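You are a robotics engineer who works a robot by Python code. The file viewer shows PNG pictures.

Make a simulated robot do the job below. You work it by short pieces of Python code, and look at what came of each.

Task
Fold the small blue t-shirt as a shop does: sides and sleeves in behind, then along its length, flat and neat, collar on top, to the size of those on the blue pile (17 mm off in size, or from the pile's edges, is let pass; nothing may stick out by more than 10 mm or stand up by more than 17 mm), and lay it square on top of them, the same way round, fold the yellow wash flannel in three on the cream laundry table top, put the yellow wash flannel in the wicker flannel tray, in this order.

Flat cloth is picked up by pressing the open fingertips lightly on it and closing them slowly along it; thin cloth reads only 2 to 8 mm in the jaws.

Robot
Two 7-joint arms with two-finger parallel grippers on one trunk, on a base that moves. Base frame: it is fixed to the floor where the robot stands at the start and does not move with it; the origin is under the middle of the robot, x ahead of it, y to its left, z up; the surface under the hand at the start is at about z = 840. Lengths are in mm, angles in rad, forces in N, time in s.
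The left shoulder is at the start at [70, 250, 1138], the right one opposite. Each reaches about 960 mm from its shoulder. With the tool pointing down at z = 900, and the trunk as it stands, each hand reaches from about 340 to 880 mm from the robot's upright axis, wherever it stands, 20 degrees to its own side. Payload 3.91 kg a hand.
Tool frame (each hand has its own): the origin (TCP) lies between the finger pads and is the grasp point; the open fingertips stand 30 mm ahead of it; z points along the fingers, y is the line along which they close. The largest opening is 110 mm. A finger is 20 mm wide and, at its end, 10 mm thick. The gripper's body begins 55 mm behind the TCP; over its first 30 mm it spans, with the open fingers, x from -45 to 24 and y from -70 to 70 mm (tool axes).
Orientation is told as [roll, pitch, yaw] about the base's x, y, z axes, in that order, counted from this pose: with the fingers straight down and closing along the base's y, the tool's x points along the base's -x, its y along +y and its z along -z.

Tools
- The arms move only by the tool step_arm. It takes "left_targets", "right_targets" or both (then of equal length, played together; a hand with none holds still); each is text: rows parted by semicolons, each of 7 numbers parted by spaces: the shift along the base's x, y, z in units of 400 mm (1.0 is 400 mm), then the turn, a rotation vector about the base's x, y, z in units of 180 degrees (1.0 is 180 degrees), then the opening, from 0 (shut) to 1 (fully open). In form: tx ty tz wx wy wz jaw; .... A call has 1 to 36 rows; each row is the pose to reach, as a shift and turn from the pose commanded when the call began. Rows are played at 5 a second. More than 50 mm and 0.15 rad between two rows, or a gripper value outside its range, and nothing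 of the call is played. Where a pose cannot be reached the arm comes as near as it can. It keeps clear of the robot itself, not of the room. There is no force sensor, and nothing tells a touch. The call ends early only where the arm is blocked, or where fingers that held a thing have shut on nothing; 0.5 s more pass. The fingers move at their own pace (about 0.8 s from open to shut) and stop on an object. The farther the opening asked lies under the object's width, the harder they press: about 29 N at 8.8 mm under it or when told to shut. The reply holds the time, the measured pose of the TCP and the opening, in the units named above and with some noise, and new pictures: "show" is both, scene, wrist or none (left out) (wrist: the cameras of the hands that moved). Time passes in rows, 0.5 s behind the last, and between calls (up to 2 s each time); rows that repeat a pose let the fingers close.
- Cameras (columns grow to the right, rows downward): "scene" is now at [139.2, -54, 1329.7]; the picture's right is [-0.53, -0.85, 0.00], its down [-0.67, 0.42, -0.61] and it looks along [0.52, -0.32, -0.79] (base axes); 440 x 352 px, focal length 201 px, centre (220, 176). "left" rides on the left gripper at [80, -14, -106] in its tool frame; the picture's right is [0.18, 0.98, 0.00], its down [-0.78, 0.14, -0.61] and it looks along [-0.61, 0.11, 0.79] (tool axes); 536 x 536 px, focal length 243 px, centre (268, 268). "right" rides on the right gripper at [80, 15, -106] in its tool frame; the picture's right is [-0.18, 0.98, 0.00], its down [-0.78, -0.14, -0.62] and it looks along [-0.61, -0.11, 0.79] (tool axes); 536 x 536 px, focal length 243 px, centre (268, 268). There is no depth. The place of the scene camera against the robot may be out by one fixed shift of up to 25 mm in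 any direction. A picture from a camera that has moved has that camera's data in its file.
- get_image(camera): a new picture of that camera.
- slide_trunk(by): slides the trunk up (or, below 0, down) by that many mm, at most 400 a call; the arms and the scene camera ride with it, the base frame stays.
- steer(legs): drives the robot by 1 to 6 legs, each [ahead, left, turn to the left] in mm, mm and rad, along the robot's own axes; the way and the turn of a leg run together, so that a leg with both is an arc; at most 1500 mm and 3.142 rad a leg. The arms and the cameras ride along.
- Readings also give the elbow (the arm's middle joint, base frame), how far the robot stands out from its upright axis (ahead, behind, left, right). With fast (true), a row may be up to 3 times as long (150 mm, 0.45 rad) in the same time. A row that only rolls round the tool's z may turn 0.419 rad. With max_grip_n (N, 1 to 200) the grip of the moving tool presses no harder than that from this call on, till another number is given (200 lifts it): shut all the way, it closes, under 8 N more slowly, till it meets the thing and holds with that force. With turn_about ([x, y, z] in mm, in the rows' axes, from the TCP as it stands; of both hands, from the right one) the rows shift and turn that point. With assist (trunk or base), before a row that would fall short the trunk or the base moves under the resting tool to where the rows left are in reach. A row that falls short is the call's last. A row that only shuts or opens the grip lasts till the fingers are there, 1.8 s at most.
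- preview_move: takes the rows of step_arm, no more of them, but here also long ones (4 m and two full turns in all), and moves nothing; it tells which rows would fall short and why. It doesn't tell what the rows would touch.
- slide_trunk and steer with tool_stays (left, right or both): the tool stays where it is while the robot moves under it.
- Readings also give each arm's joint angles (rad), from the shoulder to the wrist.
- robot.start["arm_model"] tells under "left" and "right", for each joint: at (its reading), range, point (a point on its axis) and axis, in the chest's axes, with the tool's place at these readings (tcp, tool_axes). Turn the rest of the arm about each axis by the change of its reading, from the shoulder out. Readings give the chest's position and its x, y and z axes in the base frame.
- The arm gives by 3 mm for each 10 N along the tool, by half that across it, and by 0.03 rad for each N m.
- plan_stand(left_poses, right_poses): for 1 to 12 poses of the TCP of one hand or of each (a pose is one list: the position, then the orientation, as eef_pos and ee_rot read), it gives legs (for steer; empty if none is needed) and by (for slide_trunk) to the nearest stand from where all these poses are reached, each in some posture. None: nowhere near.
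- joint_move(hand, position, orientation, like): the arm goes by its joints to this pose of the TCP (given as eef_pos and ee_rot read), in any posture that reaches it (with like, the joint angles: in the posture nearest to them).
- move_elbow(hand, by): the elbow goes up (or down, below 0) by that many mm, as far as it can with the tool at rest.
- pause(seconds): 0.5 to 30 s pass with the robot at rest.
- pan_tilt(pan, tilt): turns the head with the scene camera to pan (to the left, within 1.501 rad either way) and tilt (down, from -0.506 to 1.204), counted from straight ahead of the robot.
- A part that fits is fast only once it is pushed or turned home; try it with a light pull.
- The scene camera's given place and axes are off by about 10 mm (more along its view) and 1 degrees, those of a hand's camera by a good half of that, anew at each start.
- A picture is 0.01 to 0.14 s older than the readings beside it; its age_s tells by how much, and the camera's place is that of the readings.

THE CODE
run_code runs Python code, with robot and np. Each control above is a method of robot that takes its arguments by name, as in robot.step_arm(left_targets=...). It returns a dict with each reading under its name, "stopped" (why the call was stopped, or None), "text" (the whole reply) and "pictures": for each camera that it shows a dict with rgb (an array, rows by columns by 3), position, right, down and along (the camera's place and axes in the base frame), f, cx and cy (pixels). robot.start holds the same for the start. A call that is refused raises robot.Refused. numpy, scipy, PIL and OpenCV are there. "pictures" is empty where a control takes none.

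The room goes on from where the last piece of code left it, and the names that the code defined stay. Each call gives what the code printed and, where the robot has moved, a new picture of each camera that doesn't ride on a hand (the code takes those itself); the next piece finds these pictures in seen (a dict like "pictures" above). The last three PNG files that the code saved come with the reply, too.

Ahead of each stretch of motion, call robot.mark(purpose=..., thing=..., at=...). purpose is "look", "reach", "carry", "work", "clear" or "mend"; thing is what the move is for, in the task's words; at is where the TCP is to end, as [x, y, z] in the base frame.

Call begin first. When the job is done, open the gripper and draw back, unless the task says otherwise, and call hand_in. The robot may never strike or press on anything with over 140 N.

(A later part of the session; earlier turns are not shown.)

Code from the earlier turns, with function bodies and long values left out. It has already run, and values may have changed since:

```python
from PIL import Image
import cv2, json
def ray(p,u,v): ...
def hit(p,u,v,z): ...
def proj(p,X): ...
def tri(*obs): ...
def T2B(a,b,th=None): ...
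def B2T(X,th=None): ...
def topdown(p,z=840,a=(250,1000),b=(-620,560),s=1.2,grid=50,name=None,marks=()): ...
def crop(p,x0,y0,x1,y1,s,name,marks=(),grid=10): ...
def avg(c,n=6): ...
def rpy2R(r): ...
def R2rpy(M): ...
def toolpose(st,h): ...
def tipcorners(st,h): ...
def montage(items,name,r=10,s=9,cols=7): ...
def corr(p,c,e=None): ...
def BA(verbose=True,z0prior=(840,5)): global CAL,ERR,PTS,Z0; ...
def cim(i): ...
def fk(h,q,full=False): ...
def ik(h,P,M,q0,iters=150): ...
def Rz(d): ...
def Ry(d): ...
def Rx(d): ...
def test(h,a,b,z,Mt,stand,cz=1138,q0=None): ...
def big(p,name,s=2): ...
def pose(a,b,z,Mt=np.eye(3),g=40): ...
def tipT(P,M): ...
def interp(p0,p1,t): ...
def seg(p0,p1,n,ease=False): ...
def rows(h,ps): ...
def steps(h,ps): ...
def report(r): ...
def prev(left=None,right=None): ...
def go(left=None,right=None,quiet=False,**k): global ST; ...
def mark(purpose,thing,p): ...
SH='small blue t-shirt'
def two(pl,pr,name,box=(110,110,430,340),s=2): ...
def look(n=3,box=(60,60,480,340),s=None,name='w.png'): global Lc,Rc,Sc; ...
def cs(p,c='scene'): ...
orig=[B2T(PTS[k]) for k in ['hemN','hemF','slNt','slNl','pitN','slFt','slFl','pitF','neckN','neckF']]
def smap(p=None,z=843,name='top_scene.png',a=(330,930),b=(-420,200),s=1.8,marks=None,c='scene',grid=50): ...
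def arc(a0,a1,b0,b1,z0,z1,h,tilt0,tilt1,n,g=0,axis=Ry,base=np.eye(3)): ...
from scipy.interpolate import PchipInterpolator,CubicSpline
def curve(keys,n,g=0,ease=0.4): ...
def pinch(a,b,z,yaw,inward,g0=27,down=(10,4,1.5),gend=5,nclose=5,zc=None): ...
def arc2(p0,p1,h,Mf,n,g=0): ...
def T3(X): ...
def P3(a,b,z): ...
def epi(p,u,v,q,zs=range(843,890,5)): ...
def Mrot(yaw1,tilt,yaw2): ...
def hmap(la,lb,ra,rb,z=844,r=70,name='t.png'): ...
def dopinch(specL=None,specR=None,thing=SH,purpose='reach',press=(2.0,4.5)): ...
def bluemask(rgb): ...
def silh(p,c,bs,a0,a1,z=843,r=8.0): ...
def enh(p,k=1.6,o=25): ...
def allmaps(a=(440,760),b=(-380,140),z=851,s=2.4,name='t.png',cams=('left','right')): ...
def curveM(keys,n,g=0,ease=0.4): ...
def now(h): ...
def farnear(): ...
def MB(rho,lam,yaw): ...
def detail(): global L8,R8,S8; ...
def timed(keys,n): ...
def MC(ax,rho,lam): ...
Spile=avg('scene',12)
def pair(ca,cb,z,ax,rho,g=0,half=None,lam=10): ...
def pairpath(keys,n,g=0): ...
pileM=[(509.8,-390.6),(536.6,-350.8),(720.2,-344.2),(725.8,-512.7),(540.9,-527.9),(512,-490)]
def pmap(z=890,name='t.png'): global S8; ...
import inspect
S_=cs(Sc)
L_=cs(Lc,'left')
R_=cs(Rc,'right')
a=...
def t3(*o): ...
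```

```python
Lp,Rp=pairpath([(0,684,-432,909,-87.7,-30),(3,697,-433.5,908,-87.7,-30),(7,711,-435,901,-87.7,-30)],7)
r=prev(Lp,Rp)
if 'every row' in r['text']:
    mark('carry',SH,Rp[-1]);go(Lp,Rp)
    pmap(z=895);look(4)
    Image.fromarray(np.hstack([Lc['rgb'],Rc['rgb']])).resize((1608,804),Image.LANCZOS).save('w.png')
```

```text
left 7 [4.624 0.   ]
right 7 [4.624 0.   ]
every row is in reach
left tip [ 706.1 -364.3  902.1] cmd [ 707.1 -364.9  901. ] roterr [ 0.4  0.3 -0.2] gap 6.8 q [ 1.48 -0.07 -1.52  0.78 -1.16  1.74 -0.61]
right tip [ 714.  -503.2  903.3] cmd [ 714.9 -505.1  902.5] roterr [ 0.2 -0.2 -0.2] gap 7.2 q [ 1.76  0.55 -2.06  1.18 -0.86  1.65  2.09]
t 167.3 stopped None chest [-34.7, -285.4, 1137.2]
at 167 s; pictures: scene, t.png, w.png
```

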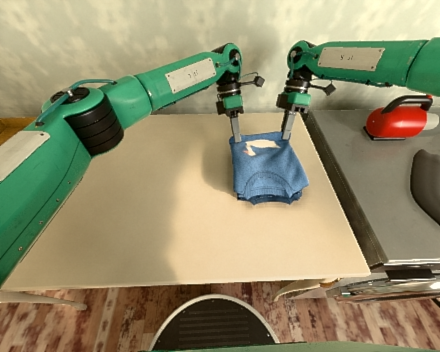

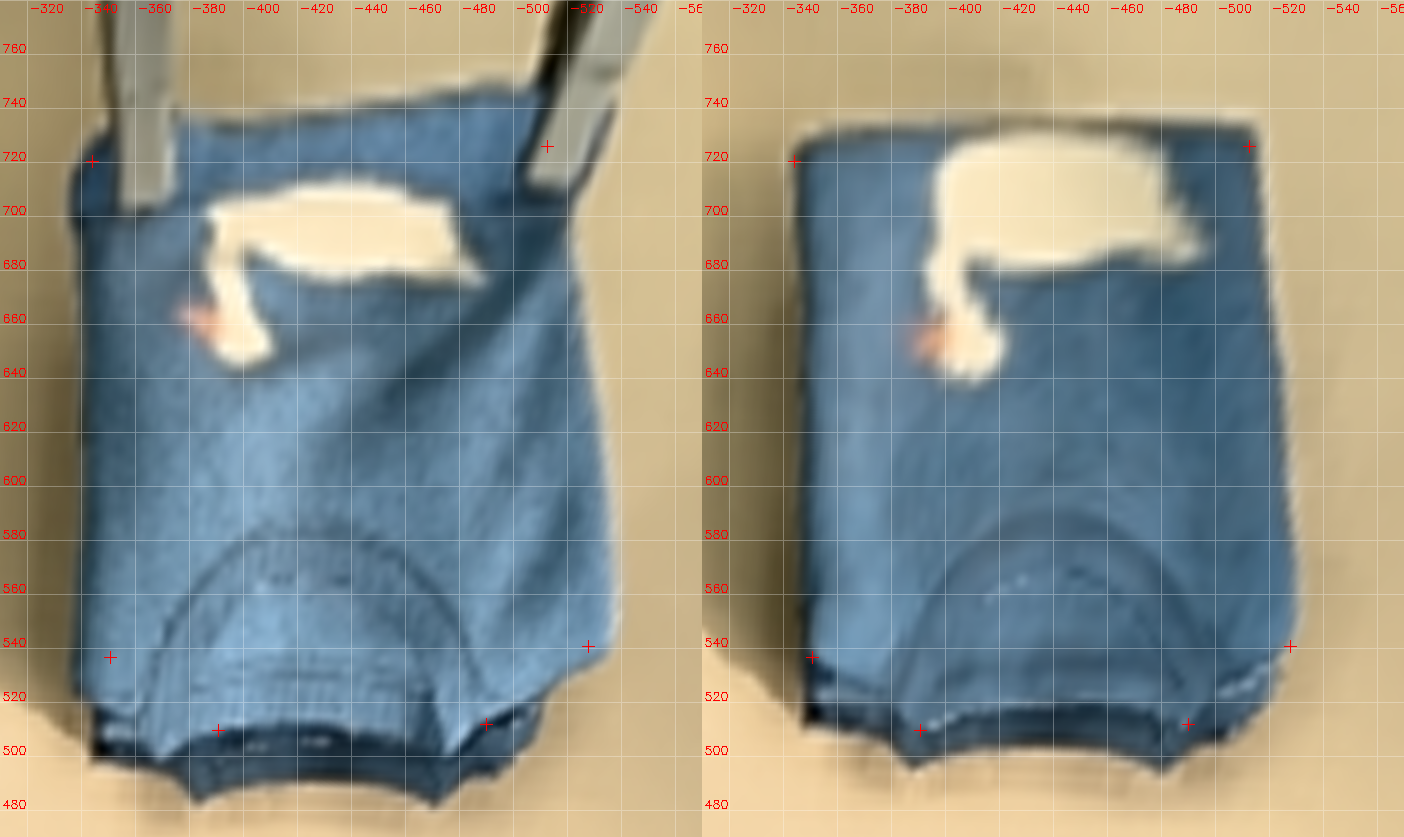

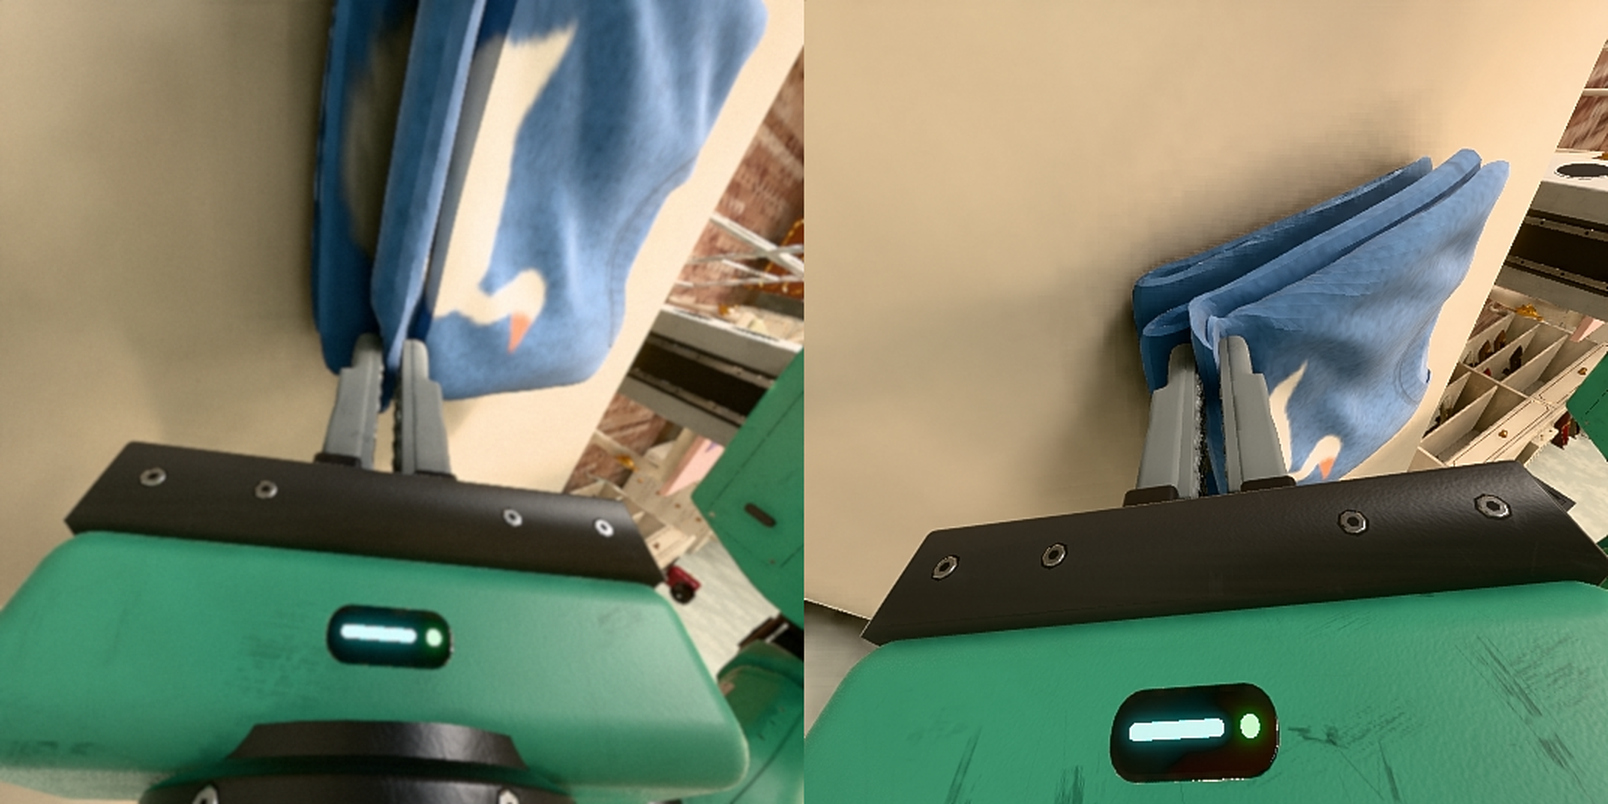

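```python
S_=cs(Sc);L_=cs(Lc,'left');R_=cs(Rc,'right')
a=crop(Rc,200,80,490,340,4,'a.png')
a=crop(Lc,190,0,530,300,4,'b.png')
crop(Sc,215,120,325,220,10,'c.png');
```

```text
at 167 s; pictures: a.png, b.png, c.png
```

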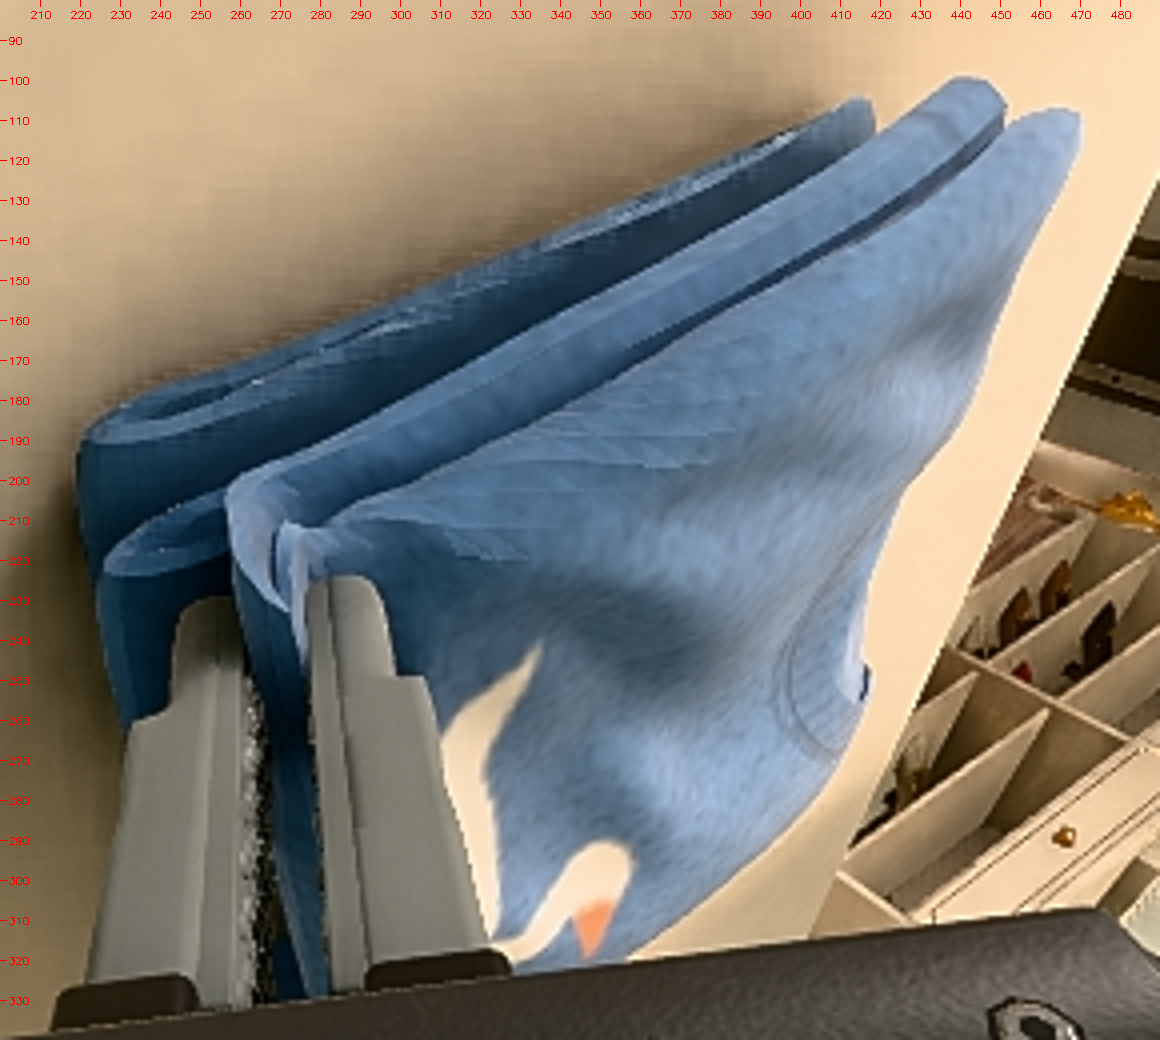

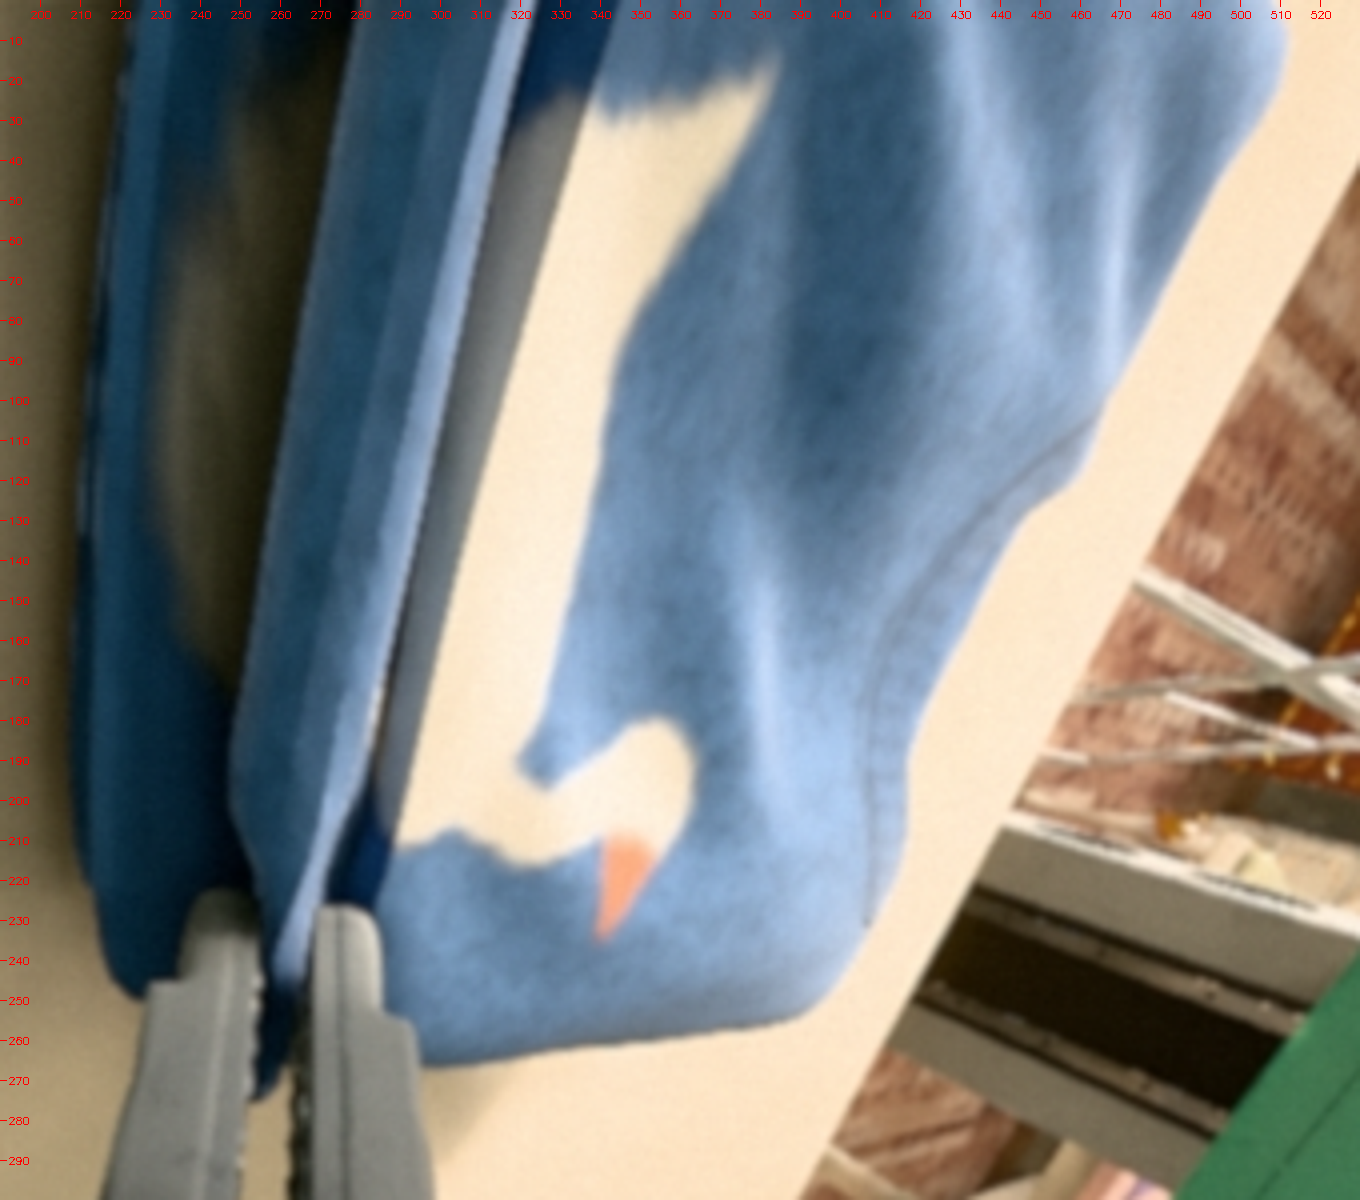

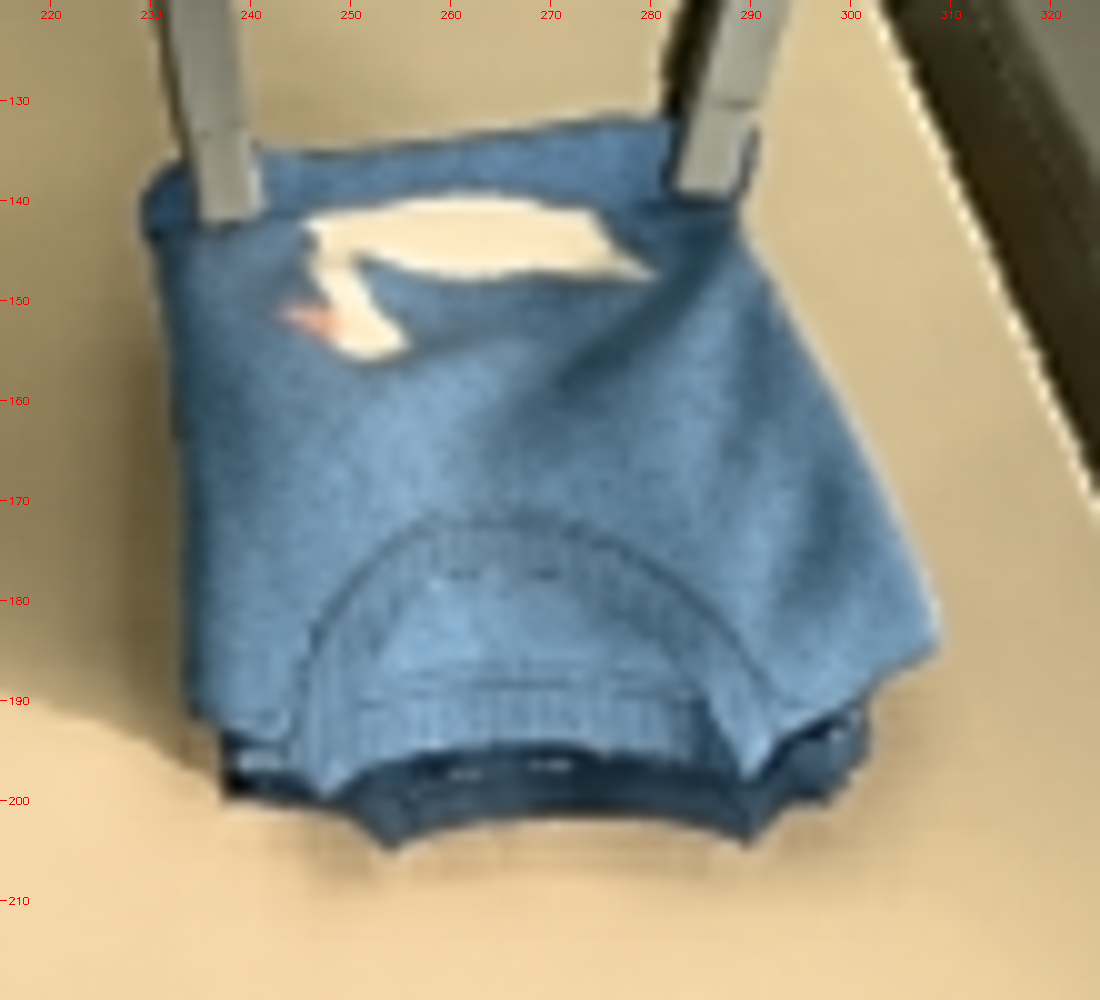

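```python
print('R shoulder',t3((S_,309,184.7),(R_,469.5,108.5)),t3((S_,309,184.7),(L_,510,20)))
print('L shoulder',t3((S_,234,191.5),(L_,391,253)))
print('beak',t3((S_,243,151.3),(L_,339.5,236),(R_,347.5,320)))
print('tail',t3((S_,281,147.7),(L_,386,13),(R_,336,239)))
print('collar front',t3((S_,266.5,171.3),(L_,413,160)),t3((S_,266.5,171.3),(R_,394,250)))
for z in (880,890): print('hem R',T3(hit(R_,443,99,z)).round(1))
print('pile low R near',[T3(hit(R_,415,104,z)).round(1) for z in (850,860)])
print('pile far R top',[T3(hit(R_,226,222,z)).round(1) for z in (868,878)],'low',[T3(hit(R_,220,189,z)).round(1) for z in (850,860)])
print('pile far L top',[T3(hit(L_,219,247,z)).round(1) for z in (868,878)])
print('neck L',[T3(hit(S_,247.8,200,z)).round(1) for z in (880,890,900)],'neck R',[T3(hit(S_,289.7,198,z)).round(1) for z in (880,890,900)])
print('bottom neck',T3(hit(S_,254,205.3,847)).round(1),T3(hit(S_,290,205,847)).round(1))
print('left side',[T3(hit(L_,u,v,z)).round(1) for u,v in ((298,266.5),(345,260),(385,255)) for z in (890,900)])
print('left side scene',[T3(hit(S_,u,v,z)).round(1) for u,v in ((229.3,141),(231.7,155),(233,170),(233.6,188)) for z in (890,900)])
```

```text
R shoulder (array([ 534.4, -529.6,  901.6]), [2.2, 2.2]) (array([ 532.8, -531.7,  903.8]), [0.9, 0.9])
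L shoulder (array([ 521.5, -338.1,  897.4]), [1.2, 1.2])
beak (array([ 647.6, -370. ,  916.5]), [3.1, 1.5, 4.0])
tail (array([ 665.7, -485.1,  909. ]), [2.9, 2.1, 3.4])
collar front (array([ 578. , -429.9,  905.9]), [1.6, 1.6]) (array([ 582.5, -424.4,  905.7]), [5.7, 5.7])
hem R [ 535.7 -531.3  880. ]
hem R [ 554.1 -536.7  890. ]
pile low R near [array([ 523.4, -521.4,  850. ]), array([ 539. , -526.4,  860. ])]
pile far R top [array([ 728.5, -505.1,  868. ]), array([ 731.1, -512. ,  878. ])] low [array([ 720.6, -519. ,  850. ]), array([ 723.5, -524.2,  860. ])]
pile far L top [array([ 717. , -341.5,  868. ]), array([ 721.7, -346.6,  878. ])]
neck L [array([ 506. , -372.3,  880. ]), array([ 500.3, -370.5,  890. ]), array([ 494.5, -368.6,  900. ])] neck R [array([ 508.5, -481.5,  880. ]), array([ 502.7, -477.3,  890. ]), array([ 496.9, -473. ,  900. ])]
bottom neck [ 508.  -393.2  847. ] [ 505.8 -491.   847. ]
left side [array([ 650.6, -330.2,  890. ]), array([ 660.9, -336.9,  900. ]), array([ 588.4, -331.6,  890. ]), array([ 603.3, -338.3,  900. ]), array([ 517. , -332.6,  890. ]), array([ 537.1, -339.2,  900. ])]
left side scene [array([ 714.8, -337.1,  890. ]), array([ 704.1, -336. ,  900. ]), array([ 654.8, -340.5,  890. ]), array([ 645.5, -339.4,  900. ]), array([ 597.7, -340.3,  890. ]), array([ 589.7, -339.1,  900. ]), array([ 537.4, -337.5,  890. ]), array([ 530.8, -336.4,  900. ])]
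at 167 s; pictures: none, as the robot has not moved
```

```python
L1,R1=pairpath([(0,711,-435,901,-87.7,-30),(3,712,-438.5,896,-87.0,-30)],3)
r=prev(L1,R1)
mark('carry',SH,R1[-1]);go(L1,R1)
L2,R2=pairpath([(0,712,-438.5,896,-87,-30,8),(2,714,-438.5,897,-87,-30,22),(4,724,-438,900,-87,-29,24),(7,746,-437,913,-87,-22,24),(11,745,-436,965,-87,-8,24)],11)
r=prev(L2,R2)
if 'every row' in r['text']:
    mark('clear',SH,R2[-1]);go(L2,R2)
    pmap(z=895);look(4)
    Image.fromarray(np.hstack([Lc['rgb'],Rc['rgb']])).resize((1608,804),Image.LANCZOS).save('w.png')
```

```text
left 3 [2.012 0.004]
right 3 [2.091 0.004]
every row is in reach
left tip [ 706.3 -367.2  898.7] cmd [ 707.2 -368.5  896. ] roterr [ 0.4  0.3 -0.3] gap 7.0 q [ 1.48 -0.08 -1.52  0.77 -1.16  1.74 -0.61]
right tip [ 715.5 -506.   898.8] cmd [ 716.8 -508.5  897.5] roterr [ 0.3 -0.1 -0.4] gap 7.3 q [ 1.75  0.55 -2.06  1.16 -0.86  1.65  2.07]
t 168.3 stopped None chest [-35.2, -284.8, 1137.5]
left 11 [17.587  0.07 ]
right 11 [17.587  0.07 ]
every row is in reach
left tip [ 738.4 -364.5  965.8] cmd [ 740.2 -366.   965. ] roterr [0.4 0.1 0.2] gap 22.3 q [ 1.64  0.03 -1.55  1.05 -1.33  1.54 -0.49]
right tip [ 748.6 -504.4  967.6] cmd [ 749.8 -506.   966.5] roterr [ 0.3 -0.1  0. ] gap 24.6 q [ 1.93  0.65 -2.05  1.38 -1.01  1.4   2.13]
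t 171.9 stopped None chest [-34.8, -285.3, 1137.6]
at 172 s; pictures: scene, t.png, w.png
```

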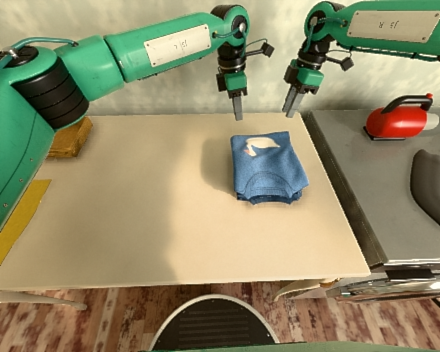

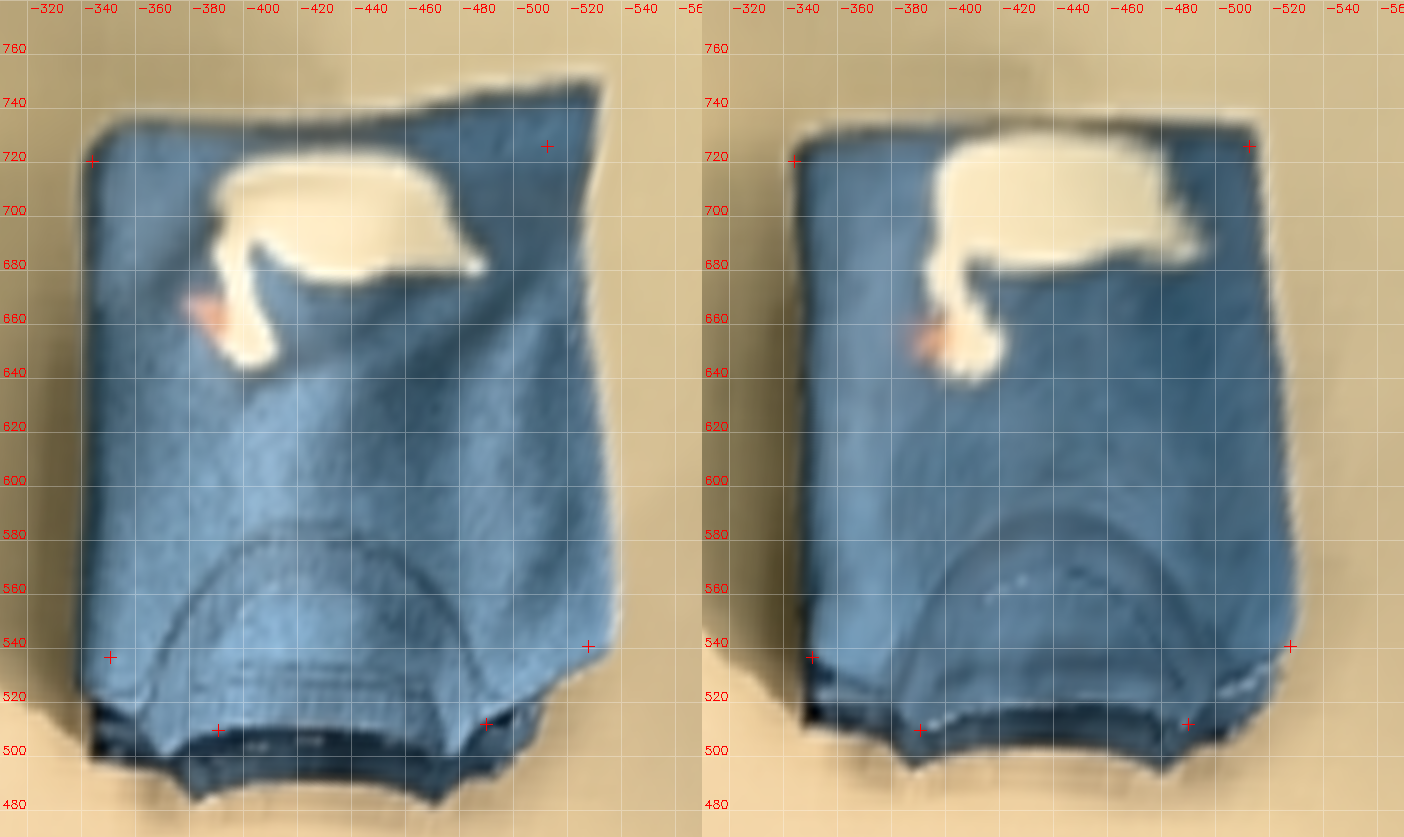

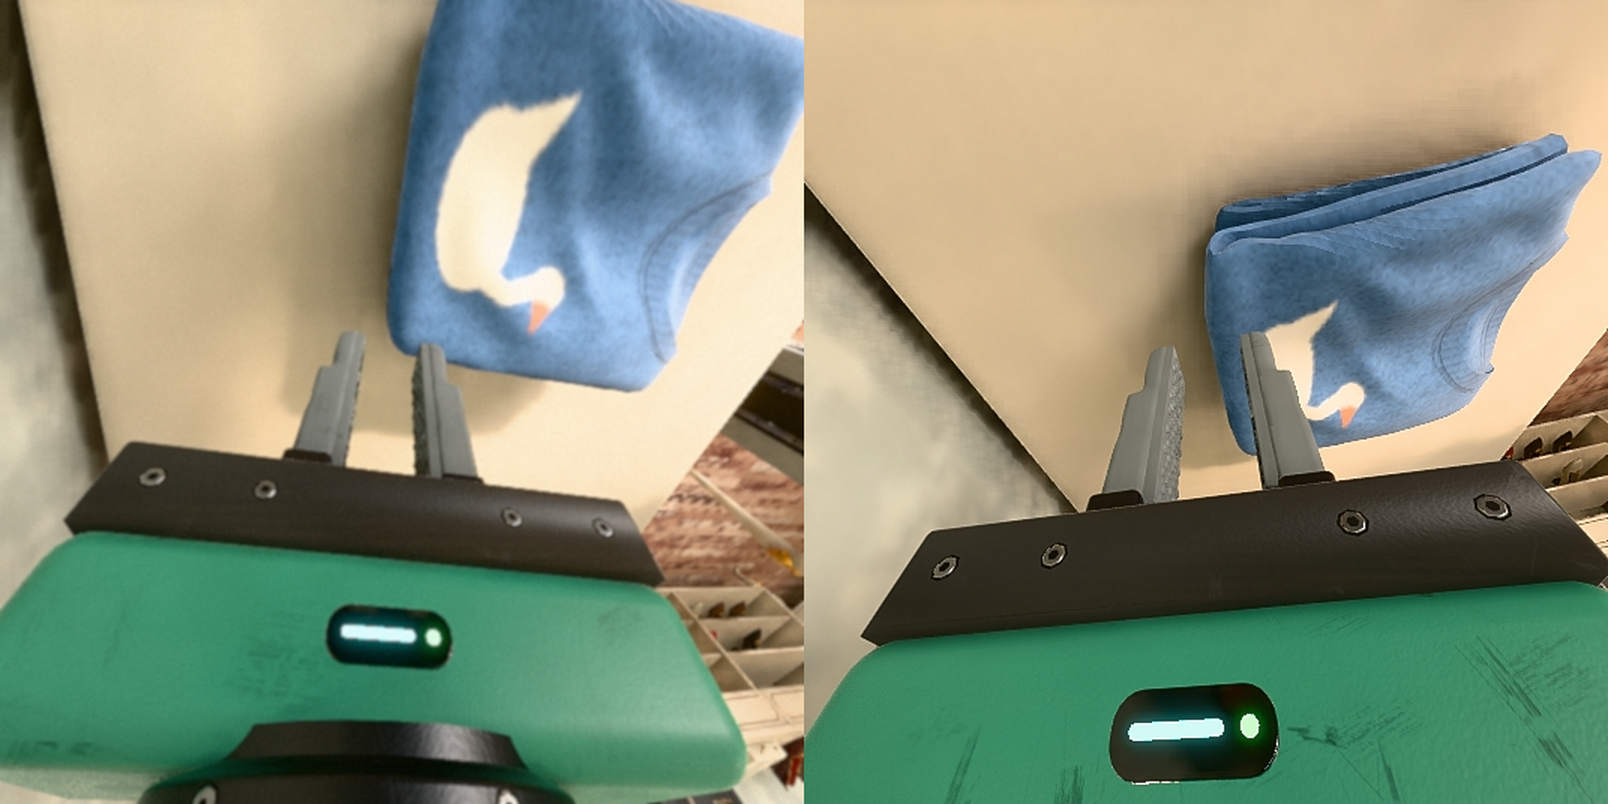

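```python
Lc,Rc,Sc=avg('left',10),avg('right',10),avg('scene',12)
REL=(Lc,Rc,Sc)
S_=cs(Sc);L_=cs(Lc,'left');R_=cs(Rc,'right')
print(T3(L_['position']),T3(R_['position']),T3(S_['position']))
crop(Rc,255,75,536,315,5,'a.png')
crop(Lc,245,0,536,275,5,'b.png')
crop(Sc,215,120,325,220,10,'c.png');
```

```text
[ 771.  -423.5 1111.4] [ 758.6 -601.3 1078.1] [ 247.7 -290.6 1329.8]
at 172 s; pictures: a.png, b.png, c.png
```

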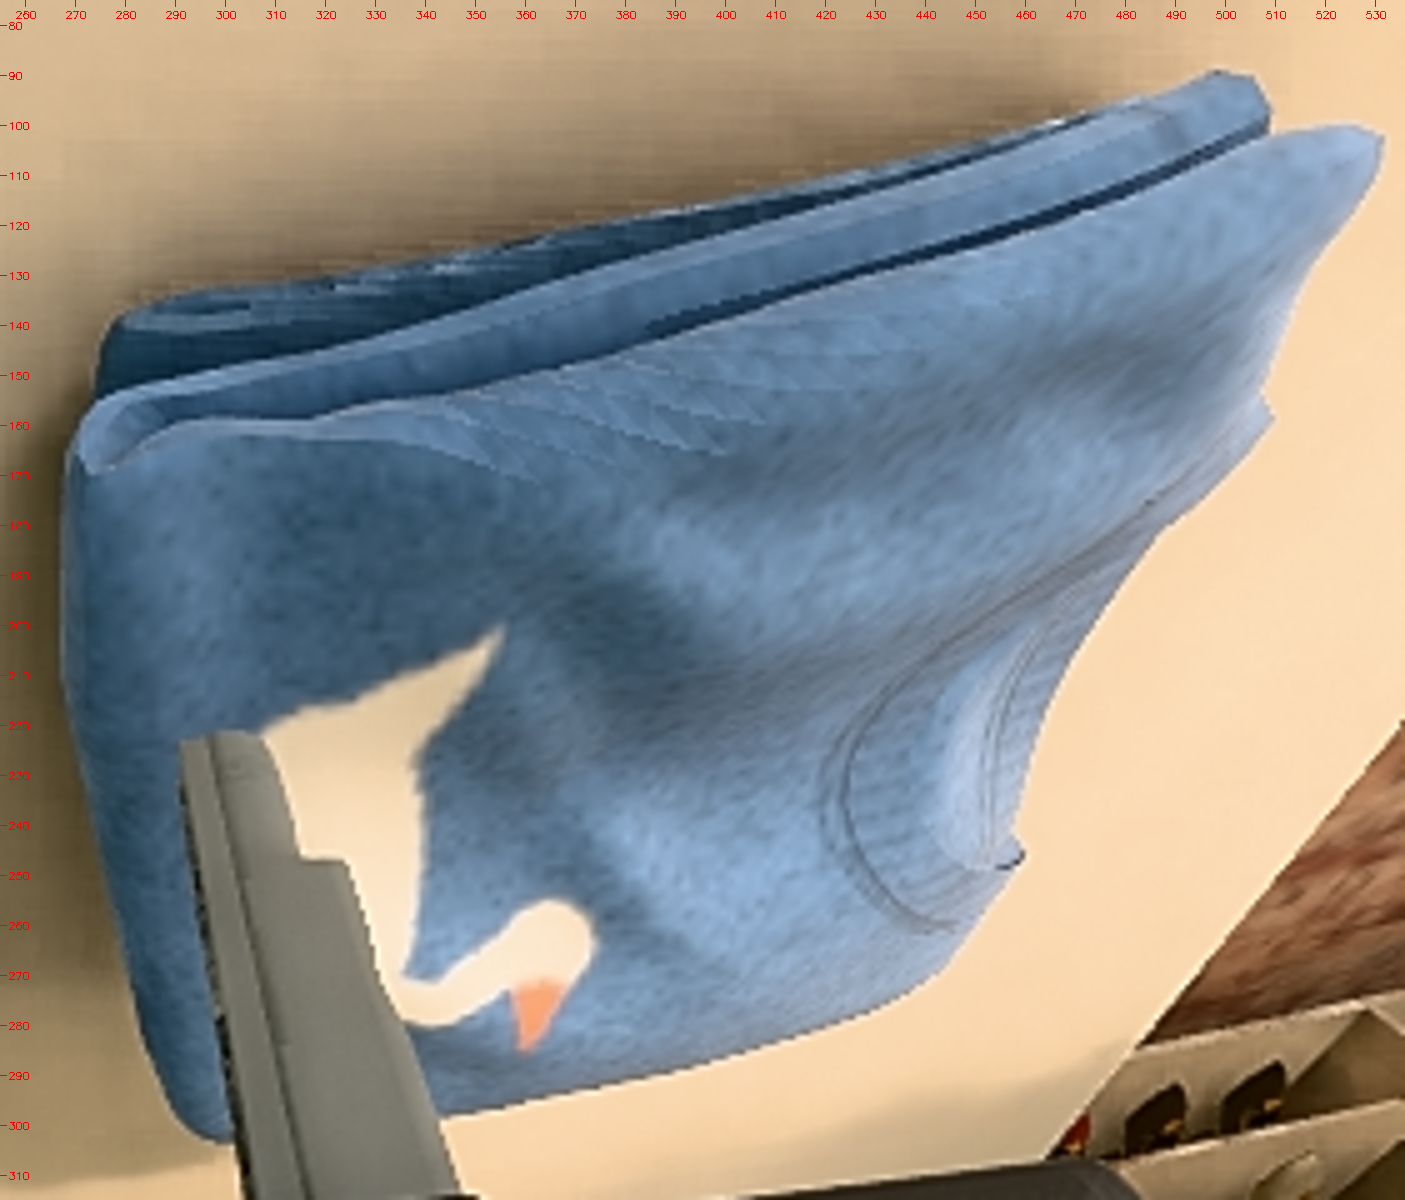

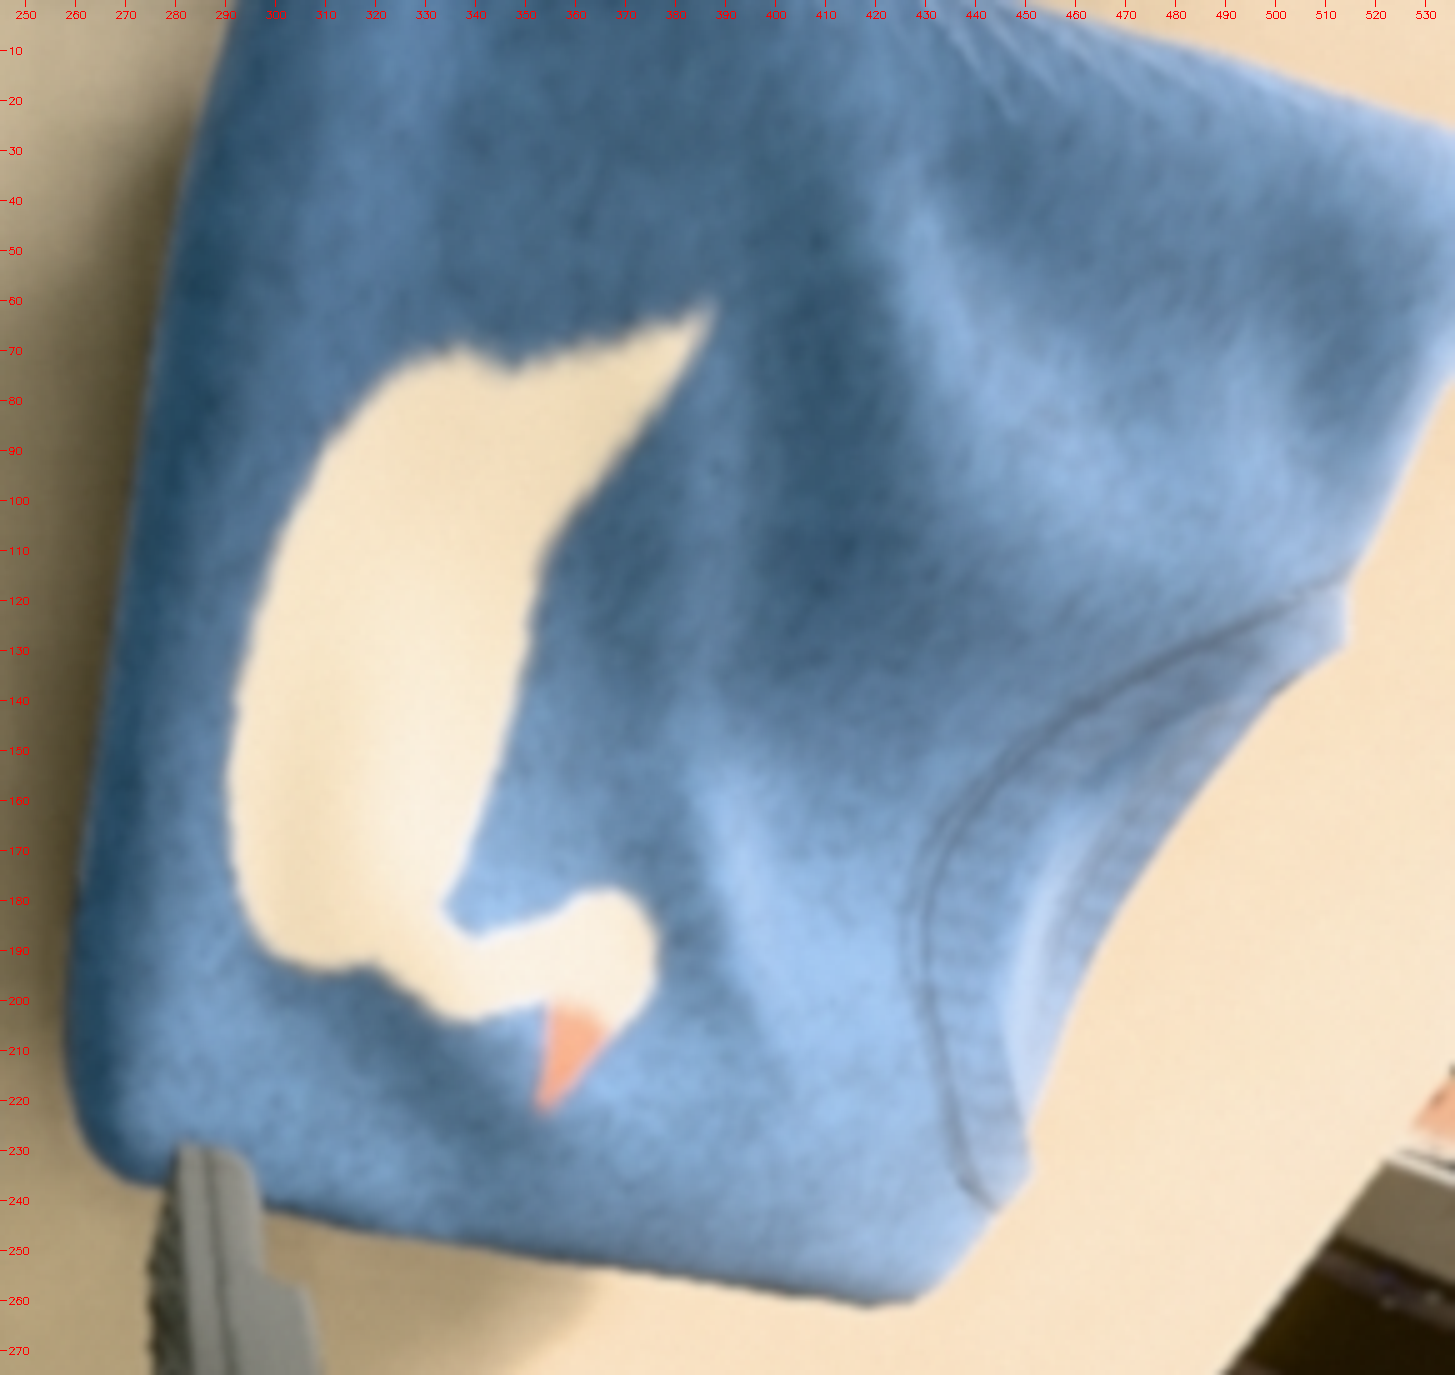

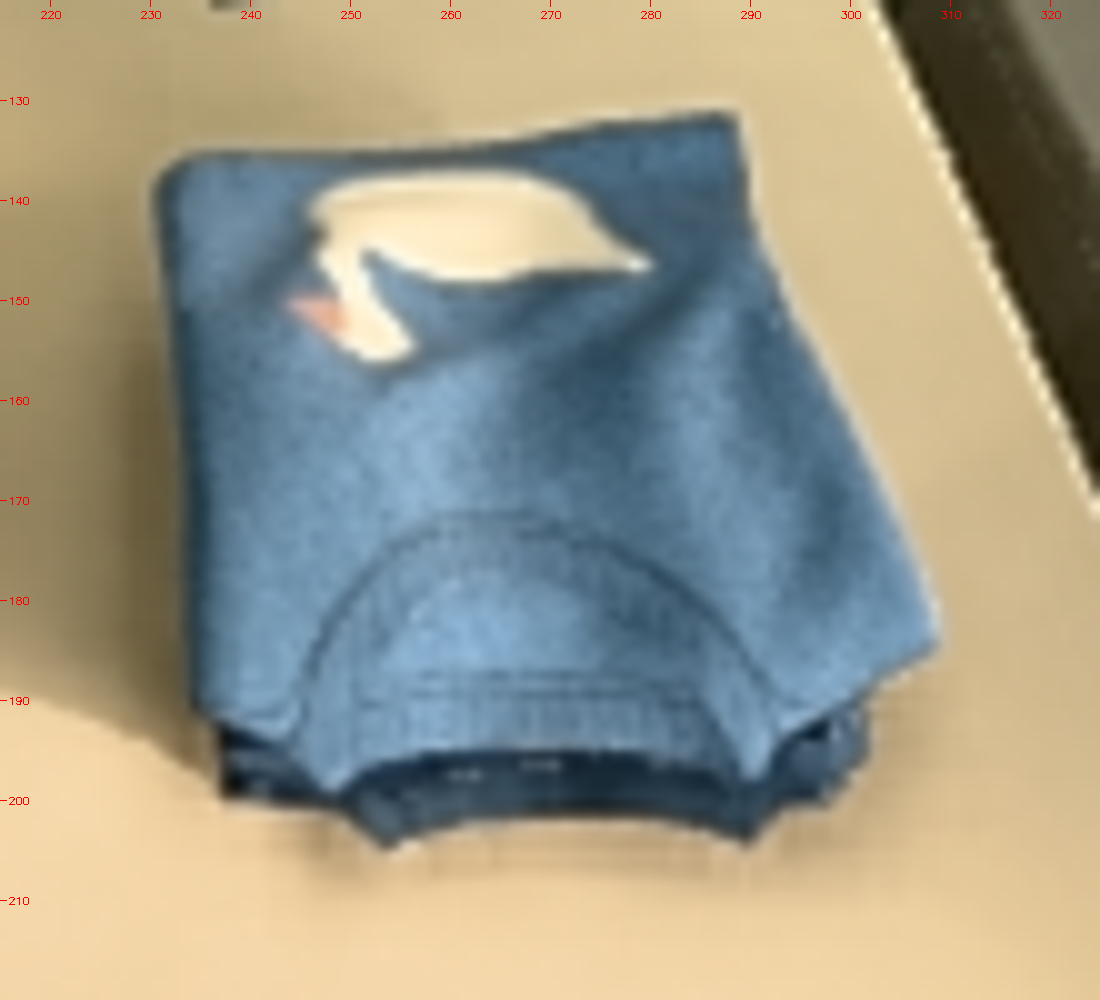

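```python
P={'beak':((243.5,150),(353,223),(359.7,285.7)),'tail':((281,146.7),(388.5,59),(356,199.5)),
'neckR':((289.7,198),(514,129.5),(510,158.5)),'neckL':((248,199.7),(451.3,235),(460,246)),
'swan crook':((251.3,145),(333,181),(335.3,270)),'head':((254,156.3),(376.5,191),(374.2,263))}
for k,(s,l,r) in P.items(): print(k,t3((S_,*s),(L_,*l),(R_,*r)),'LR',t3((L_,*l),(R_,*r)))
print('far R',t3((S_,288.7,131),(R_,273,169)))
print('R shoulder',t3((S_,309,184.7),(R_,531.5,103)))
print('L shoulder',t3((S_,234.3,191),(L_,428,260),(R_,441,270)))
print('far L',t3((S_,232,136.5),(L_,265,232),(R_,293,301)))
from scipy.ndimage import gaussian_filter as gf
def sweep(A,B,a=(500,750),b=(-545,-325),zs=np.arange(880,935,1.),s=1.0,w=7):
    def hp(p,z):
        im=topdown(p,z=z,a=a,b=b,s=s,grid=0).astype(np.float32).mean(2)
        im=np.log(im+10);d=gf(im,0.9)-gf(im,4);return d/np.sqrt(gf(d*d,4)+1e-5)
    C=[]
    for z in zs:
        x,y=hp(A,z),hp(B,z);C.append(gf(x*y,w)/np.sqrt(gf(x*x,w)*gf(y*y,w)+1e-9))
    C=np.array(C);return zs[C.argmax(0)],C.max(0)
Z,Cc=sweep(L_,R_)
np.set_printoptions(linewidth=220)
print('b   ',' '.join('%4d'%b for b in range(-345,-536,-12)))
for a in range(730,505,-12):
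    print(a,' '+' '.join(('%4d'%Z[750-a,-325-b] if Cc[750-a,-325-b]>0.3 else '   .') for b in range(-345,-536,-12)))
```

```text
beak (array([ 648.7, -371.9,  919.9]), [2.3, 2.4, 4.0]) LR (array([ 652.9, -375.4,  925.8]), [1.8, 1.8])
tail (array([ 666.9, -484.6,  911.7]), [2.6, 2.0, 3.6]) LR (array([ 670.2, -484.8,  917. ]), [1.2, 1.2])
neckR (array([ 505.8, -478. ,  888.8]), [1.9, 3.4, 4.0]) LR (array([ 515.5, -479.1,  896.2]), [1.5, 1.5])
neckL (array([ 503.9, -370.3,  891.3]), [3.1, 4.0, 6.0]) LR (array([ 518. , -376.5,  901.9]), [1.7, 1.7])
swan crook (array([ 676.9, -399.9,  911.6]), [2.7, 3.5, 4.4]) LR (array([ 680.9, -403.8,  919.1]), [1.9, 1.9])
head (array([ 633.1, -400.2,  911.8]), [3.9, 3.1, 5.8]) LR (array([ 640.3, -404.2,  921.1]), [1.3, 1.3])
far R (array([ 734.2, -523. ,  911. ]), [2.1, 2.1])
R shoulder (array([ 534.7, -529.2,  902. ]), [2.8, 2.8])
L shoulder (array([ 523.8, -338.7,  900.1]), [2.0, 4.2, 4.1])
far L (array([ 723.1, -345.2,  903.7]), [1.9, 3.5, 4.9])
b    -345 -357 -369 -381 -393 -405 -417 -429 -441 -453 -465 -477 -489 -501 -513 -525
730   914  915  915  910    .  934  934  934  934    .    .  923  926    .    .    .
718     .    .    .    .    .    .  934  933    .    .  905  880  896  881  882    .
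706     .    .    .    .    .    .    .    .    .    .  909  910  892  884  916    .
694     .    .    .    .    .  891    .  905  907  934  911  911    .    .  893  880
682     .    .    .  920  921  890  896    .  927  923  910  912  915    .  882  884
670     .    .  921  920  920    .    .    .  921  921  907  913  926  880  903  887
658   918  919  923  925  918  913    .  919  920  921  922  923  924  923  907  890
646   919  919  933    .    .  920  917  917  917  915  924  924  923  921  921  893
634   919  919  902    .    .  924  922  916  911  911  917  925  922  920  921  913
622   920  920    .    .  925  925  926    .    .  901  921  920  917  918  919  917
610   920  921    .    .    .  929    .    .    .    .  918  919  916  917  920  920
598   919  920  892    .    .  922  923  924    .    .    .  919  917  918  920  921
586   918  919    .    .  923  922  921  923  925    .    .  918  918  918  919  921
574   917  917  929    .  923  922  921  922  902  907    .    .  917  918  918  918
562   916    .    .  921  922  921  921  915    .    .  913  901  915  916  914    .
550   894  932    .  905    .  919  921    .    .  899    .  909  914  912    .    .
538     .    .    .  905    .    .  918    .    .    .    .  913  912    .    .  883
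526   904    .    .  906  906    .    .    .    .  922  896  912    .    .  892  883
514   901  895  880    .  904    .    .  934  929  922  916  909  904  898  891  884
at 172 s; pictures: none, as the robot has not moved
```

```python
def trir(*rays):
    A=np.zeros((3,3));b=np.zeros(3);Ms=[]
    for p,q in rays:
        p=np.array(p,float);d=np.array(q,float)-p;d/=np.linalg.norm(d);M=np.eye(3)-np.outer(d,d);A+=M;b+=M@p;Ms.append((p,M))
    X=np.linalg.solve(A,b);return X.round(1),[round(float(np.linalg.norm(M@(X-p))),1) for p,M in Ms]
def rr(p,u,v): return T3(hit(p,u,v,850)),T3(hit(p,u,v,900))
print('hem',trir(((535.7,-531.3,880),(554.1,-536.7,890)),rr(R_,500.5,89.5)))
print('low far',trir(((720.6,-519,850),(723.5,-524.2,860)),rr(R_,277.5,139)))
for nm,pts,zs in (('bottom shirt edge',[(290,134),(320,130),(360,123),(400,115),(440,106),(466,99)],(846,852)),
   ('my lower half',[(280,154),(320,145),(360,133),(400,123),(440,110),(470,100),(498,89)],(880,886,892)),
   ('my upper half',[(295,159),(320,158),(360,149.5),(400,139),(440,127),(480,113),(510,102),(525,100)],(895,902,909))):
    print(nm)
    for u,v in pts: print('  ',[T3(hit(R_,u,v,z)).round(1)[:2].tolist() for z in zs])
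def sil_b(p,c,As,b0,b1,z):
    q=cs(p,c);f=p['rgb'].astype(np.float32);m=(f[...,2]-f[...,0])/(f.sum(2)+30);out=[]
    for a in As:
        B=np.arange(b0,b1,0.25*np.sign(b1-b0));X=np.c_[T2B(np.full_like(B,a),B),np.full_like(B,z)]
        uv=proj(q,X).astype(np.float32)-0.5
        v=cv2.remap(m,uv[None,:,0],uv[None,:,1],cv2.INTER_LINEAR)[0]
        out.append(round(float(B[np.argmax(v>-0.03)]),1))
    return out
As=range(540,721,30)
print(list(As))
print('pile left z855',sil_b(Spile,'scene',As,-310,-400,855))
print('mine left z895',sil_b(Sc,'scene',As,-310,-400,895))
print('mine left Lcam z905',sil_b(Lc,'left',As,-310,-400,905))
print('pile right z875',sil_b(Spile,'scene',As,-570,-480,875))
print('mine right z905',sil_b(Sc,'scene',As,-570,-480,905))
print('mine right Lcam z905',sil_b(Lc,'left',As,-560,-480,905))
```

```text
hem (array([ 558.5, -537.5,  892.3]), [0.5, 0.5])
low far (array([ 719. , -516.1,  844.5]), [0.0, 0.0])
bottom shirt edge
   [[707.5, -518.8], [708.9, -520.9]]
   [[679.6, -517.1], [681.6, -519.3]]
   [[641.7, -516.3], [644.7, -518.5]]
   [[603.5, -516.3], [607.5, -518.5]]
   [[565.3, -517.2], [570.3, -519.3]]
   [[540.9, -518.7], [546.5, -520.9]]
my lower half
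   [[724.1, -517.4], [725.1, -520.0], [726.2, -522.5]]
   [[690.7, -518.2], [692.8, -520.7], [694.8, -523.2]]
   [[657.6, -521.2], [660.7, -523.7], [663.7, -526.1]]
   [[624.5, -522.8], [628.6, -525.1], [632.6, -527.5]]
   [[592.4, -526.5], [597.4, -528.8], [602.4, -531.1]]
   [[568.8, -529.5], [574.5, -531.7], [580.3, -533.9]]
   [[547.8, -533.4], [554.2, -535.5], [560.6, -537.5]]
my upper half
   [[715.4, -517.8], [717.1, -521.0], [718.7, -524.2]]
   [[695.5, -514.6], [697.9, -517.9], [700.3, -521.3]]
   [[663.3, -514.9], [666.9, -518.2], [670.6, -521.5]]
   [[631.2, -516.8], [636.1, -520.0], [641.0, -523.3]]
   [[599.8, -519.8], [605.9, -522.9], [612.0, -526.1]]
   [[569.7, -524.3], [576.9, -527.2], [584.1, -530.2]]
   [[547.8, -527.9], [555.9, -530.7], [563.9, -533.5]]
   [[535.3, -527.2], [543.8, -530.0], [552.4, -532.9]]
[540, 570, 600, 630, 660, 690, 720]
pile left z855 [-349.8, -348.5, -347.8, -348.2, -348.5, -349.0, -346.8]
mine left z895 [-337.5, -338.5, -340.5, -341.0, -341.0, -340.8, -342.2]
mine left Lcam z905 [-341.2, -341.2, -341.0, -340.2, -340.0, -310.0, -346.0]
pile right z875 [-526.8, -529.5, -526.5, -524.8, -521.0, -517.5, -514.8]
mine right z905 [-533.0, -532.8, -530.2, -526.5, -523.0, -521.0, -525.5]
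mine right Lcam z905 [-560.0, -560.0, -560.0, -560.0, -560.0, -560.0, -560.0]
at 172 s; pictures: none, as the robot has not moved
```

```python
print(orig)
def pp(ca,cb,z,ax,rho,g,half,lam): return pair(ca,cb,z,ax,rho,g,half,lam)
def ppath(keys,n):
    K=np.array(keys,float);f=PchipInterpolator(K[:,0],K[:,1:],axis=0)
    P=[pp(*v) for v in f(np.arange(1,n+1))]
    return [p[0] for p in P],[p[1] for p in P]
Lp,Rp=ppath([(0,745,-436,965,-87,-8,24,70,10),(5,640,-435,945,-88,0,44,52,14),(7,622,-435,925,-88,0,48,50,14),(11,620,-435,895,-88,0,48,50,14)],11)
r=prev(Lp,Rp)
if 'every row' in r['text']:
    mark('work',SH,Rp[-1]);go(Lp,Rp)
    pmap(z=905);look(4)
    Image.fromarray(np.hstack([Lc['rgb'],Rc['rgb']])).resize((1608,804),Image.LANCZOS).save('w.png')
```

```text
[array([ 461.02241699, -321.84772217]), array([ 791.21703376, -321.5109625 ]), array([366.16149635,  13.90891406]), array([422.62043275, -76.04540023]), array([458.68110759, -60.3430825 ]), array([885.75567718,  16.77066773]), array([832.6083935 , -73.40249001]), array([793.76837535, -58.81910939]), array([571.53744134, 126.84349713]), array([679.26687279, 127.03818859])]
left 11 [28.902  0.051]
right 11 [30.411  0.051]
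every row is in reach
left tip [ 615.3 -383.7  897.9] cmd [ 617.5 -385.1  895. ] roterr [ 0.2 -0.1  0.5] gap 48.1 q [ 1.59  0.17 -1.65  1.64 -1.55  1.25 -0.08]
right tip [ 621.1 -483.7  898.5] cmd [ 622.5 -484.9  896.5] roterr [0.2 0.  0.2] gap 46.5 q [ 1.96  0.9  -2.14  1.96 -1.27  1.05  2.45]
t 174.5 stopped None chest [-36.0, -284.8, 1138.0]
at 175 s; pictures: scene, t.png, w.png
```

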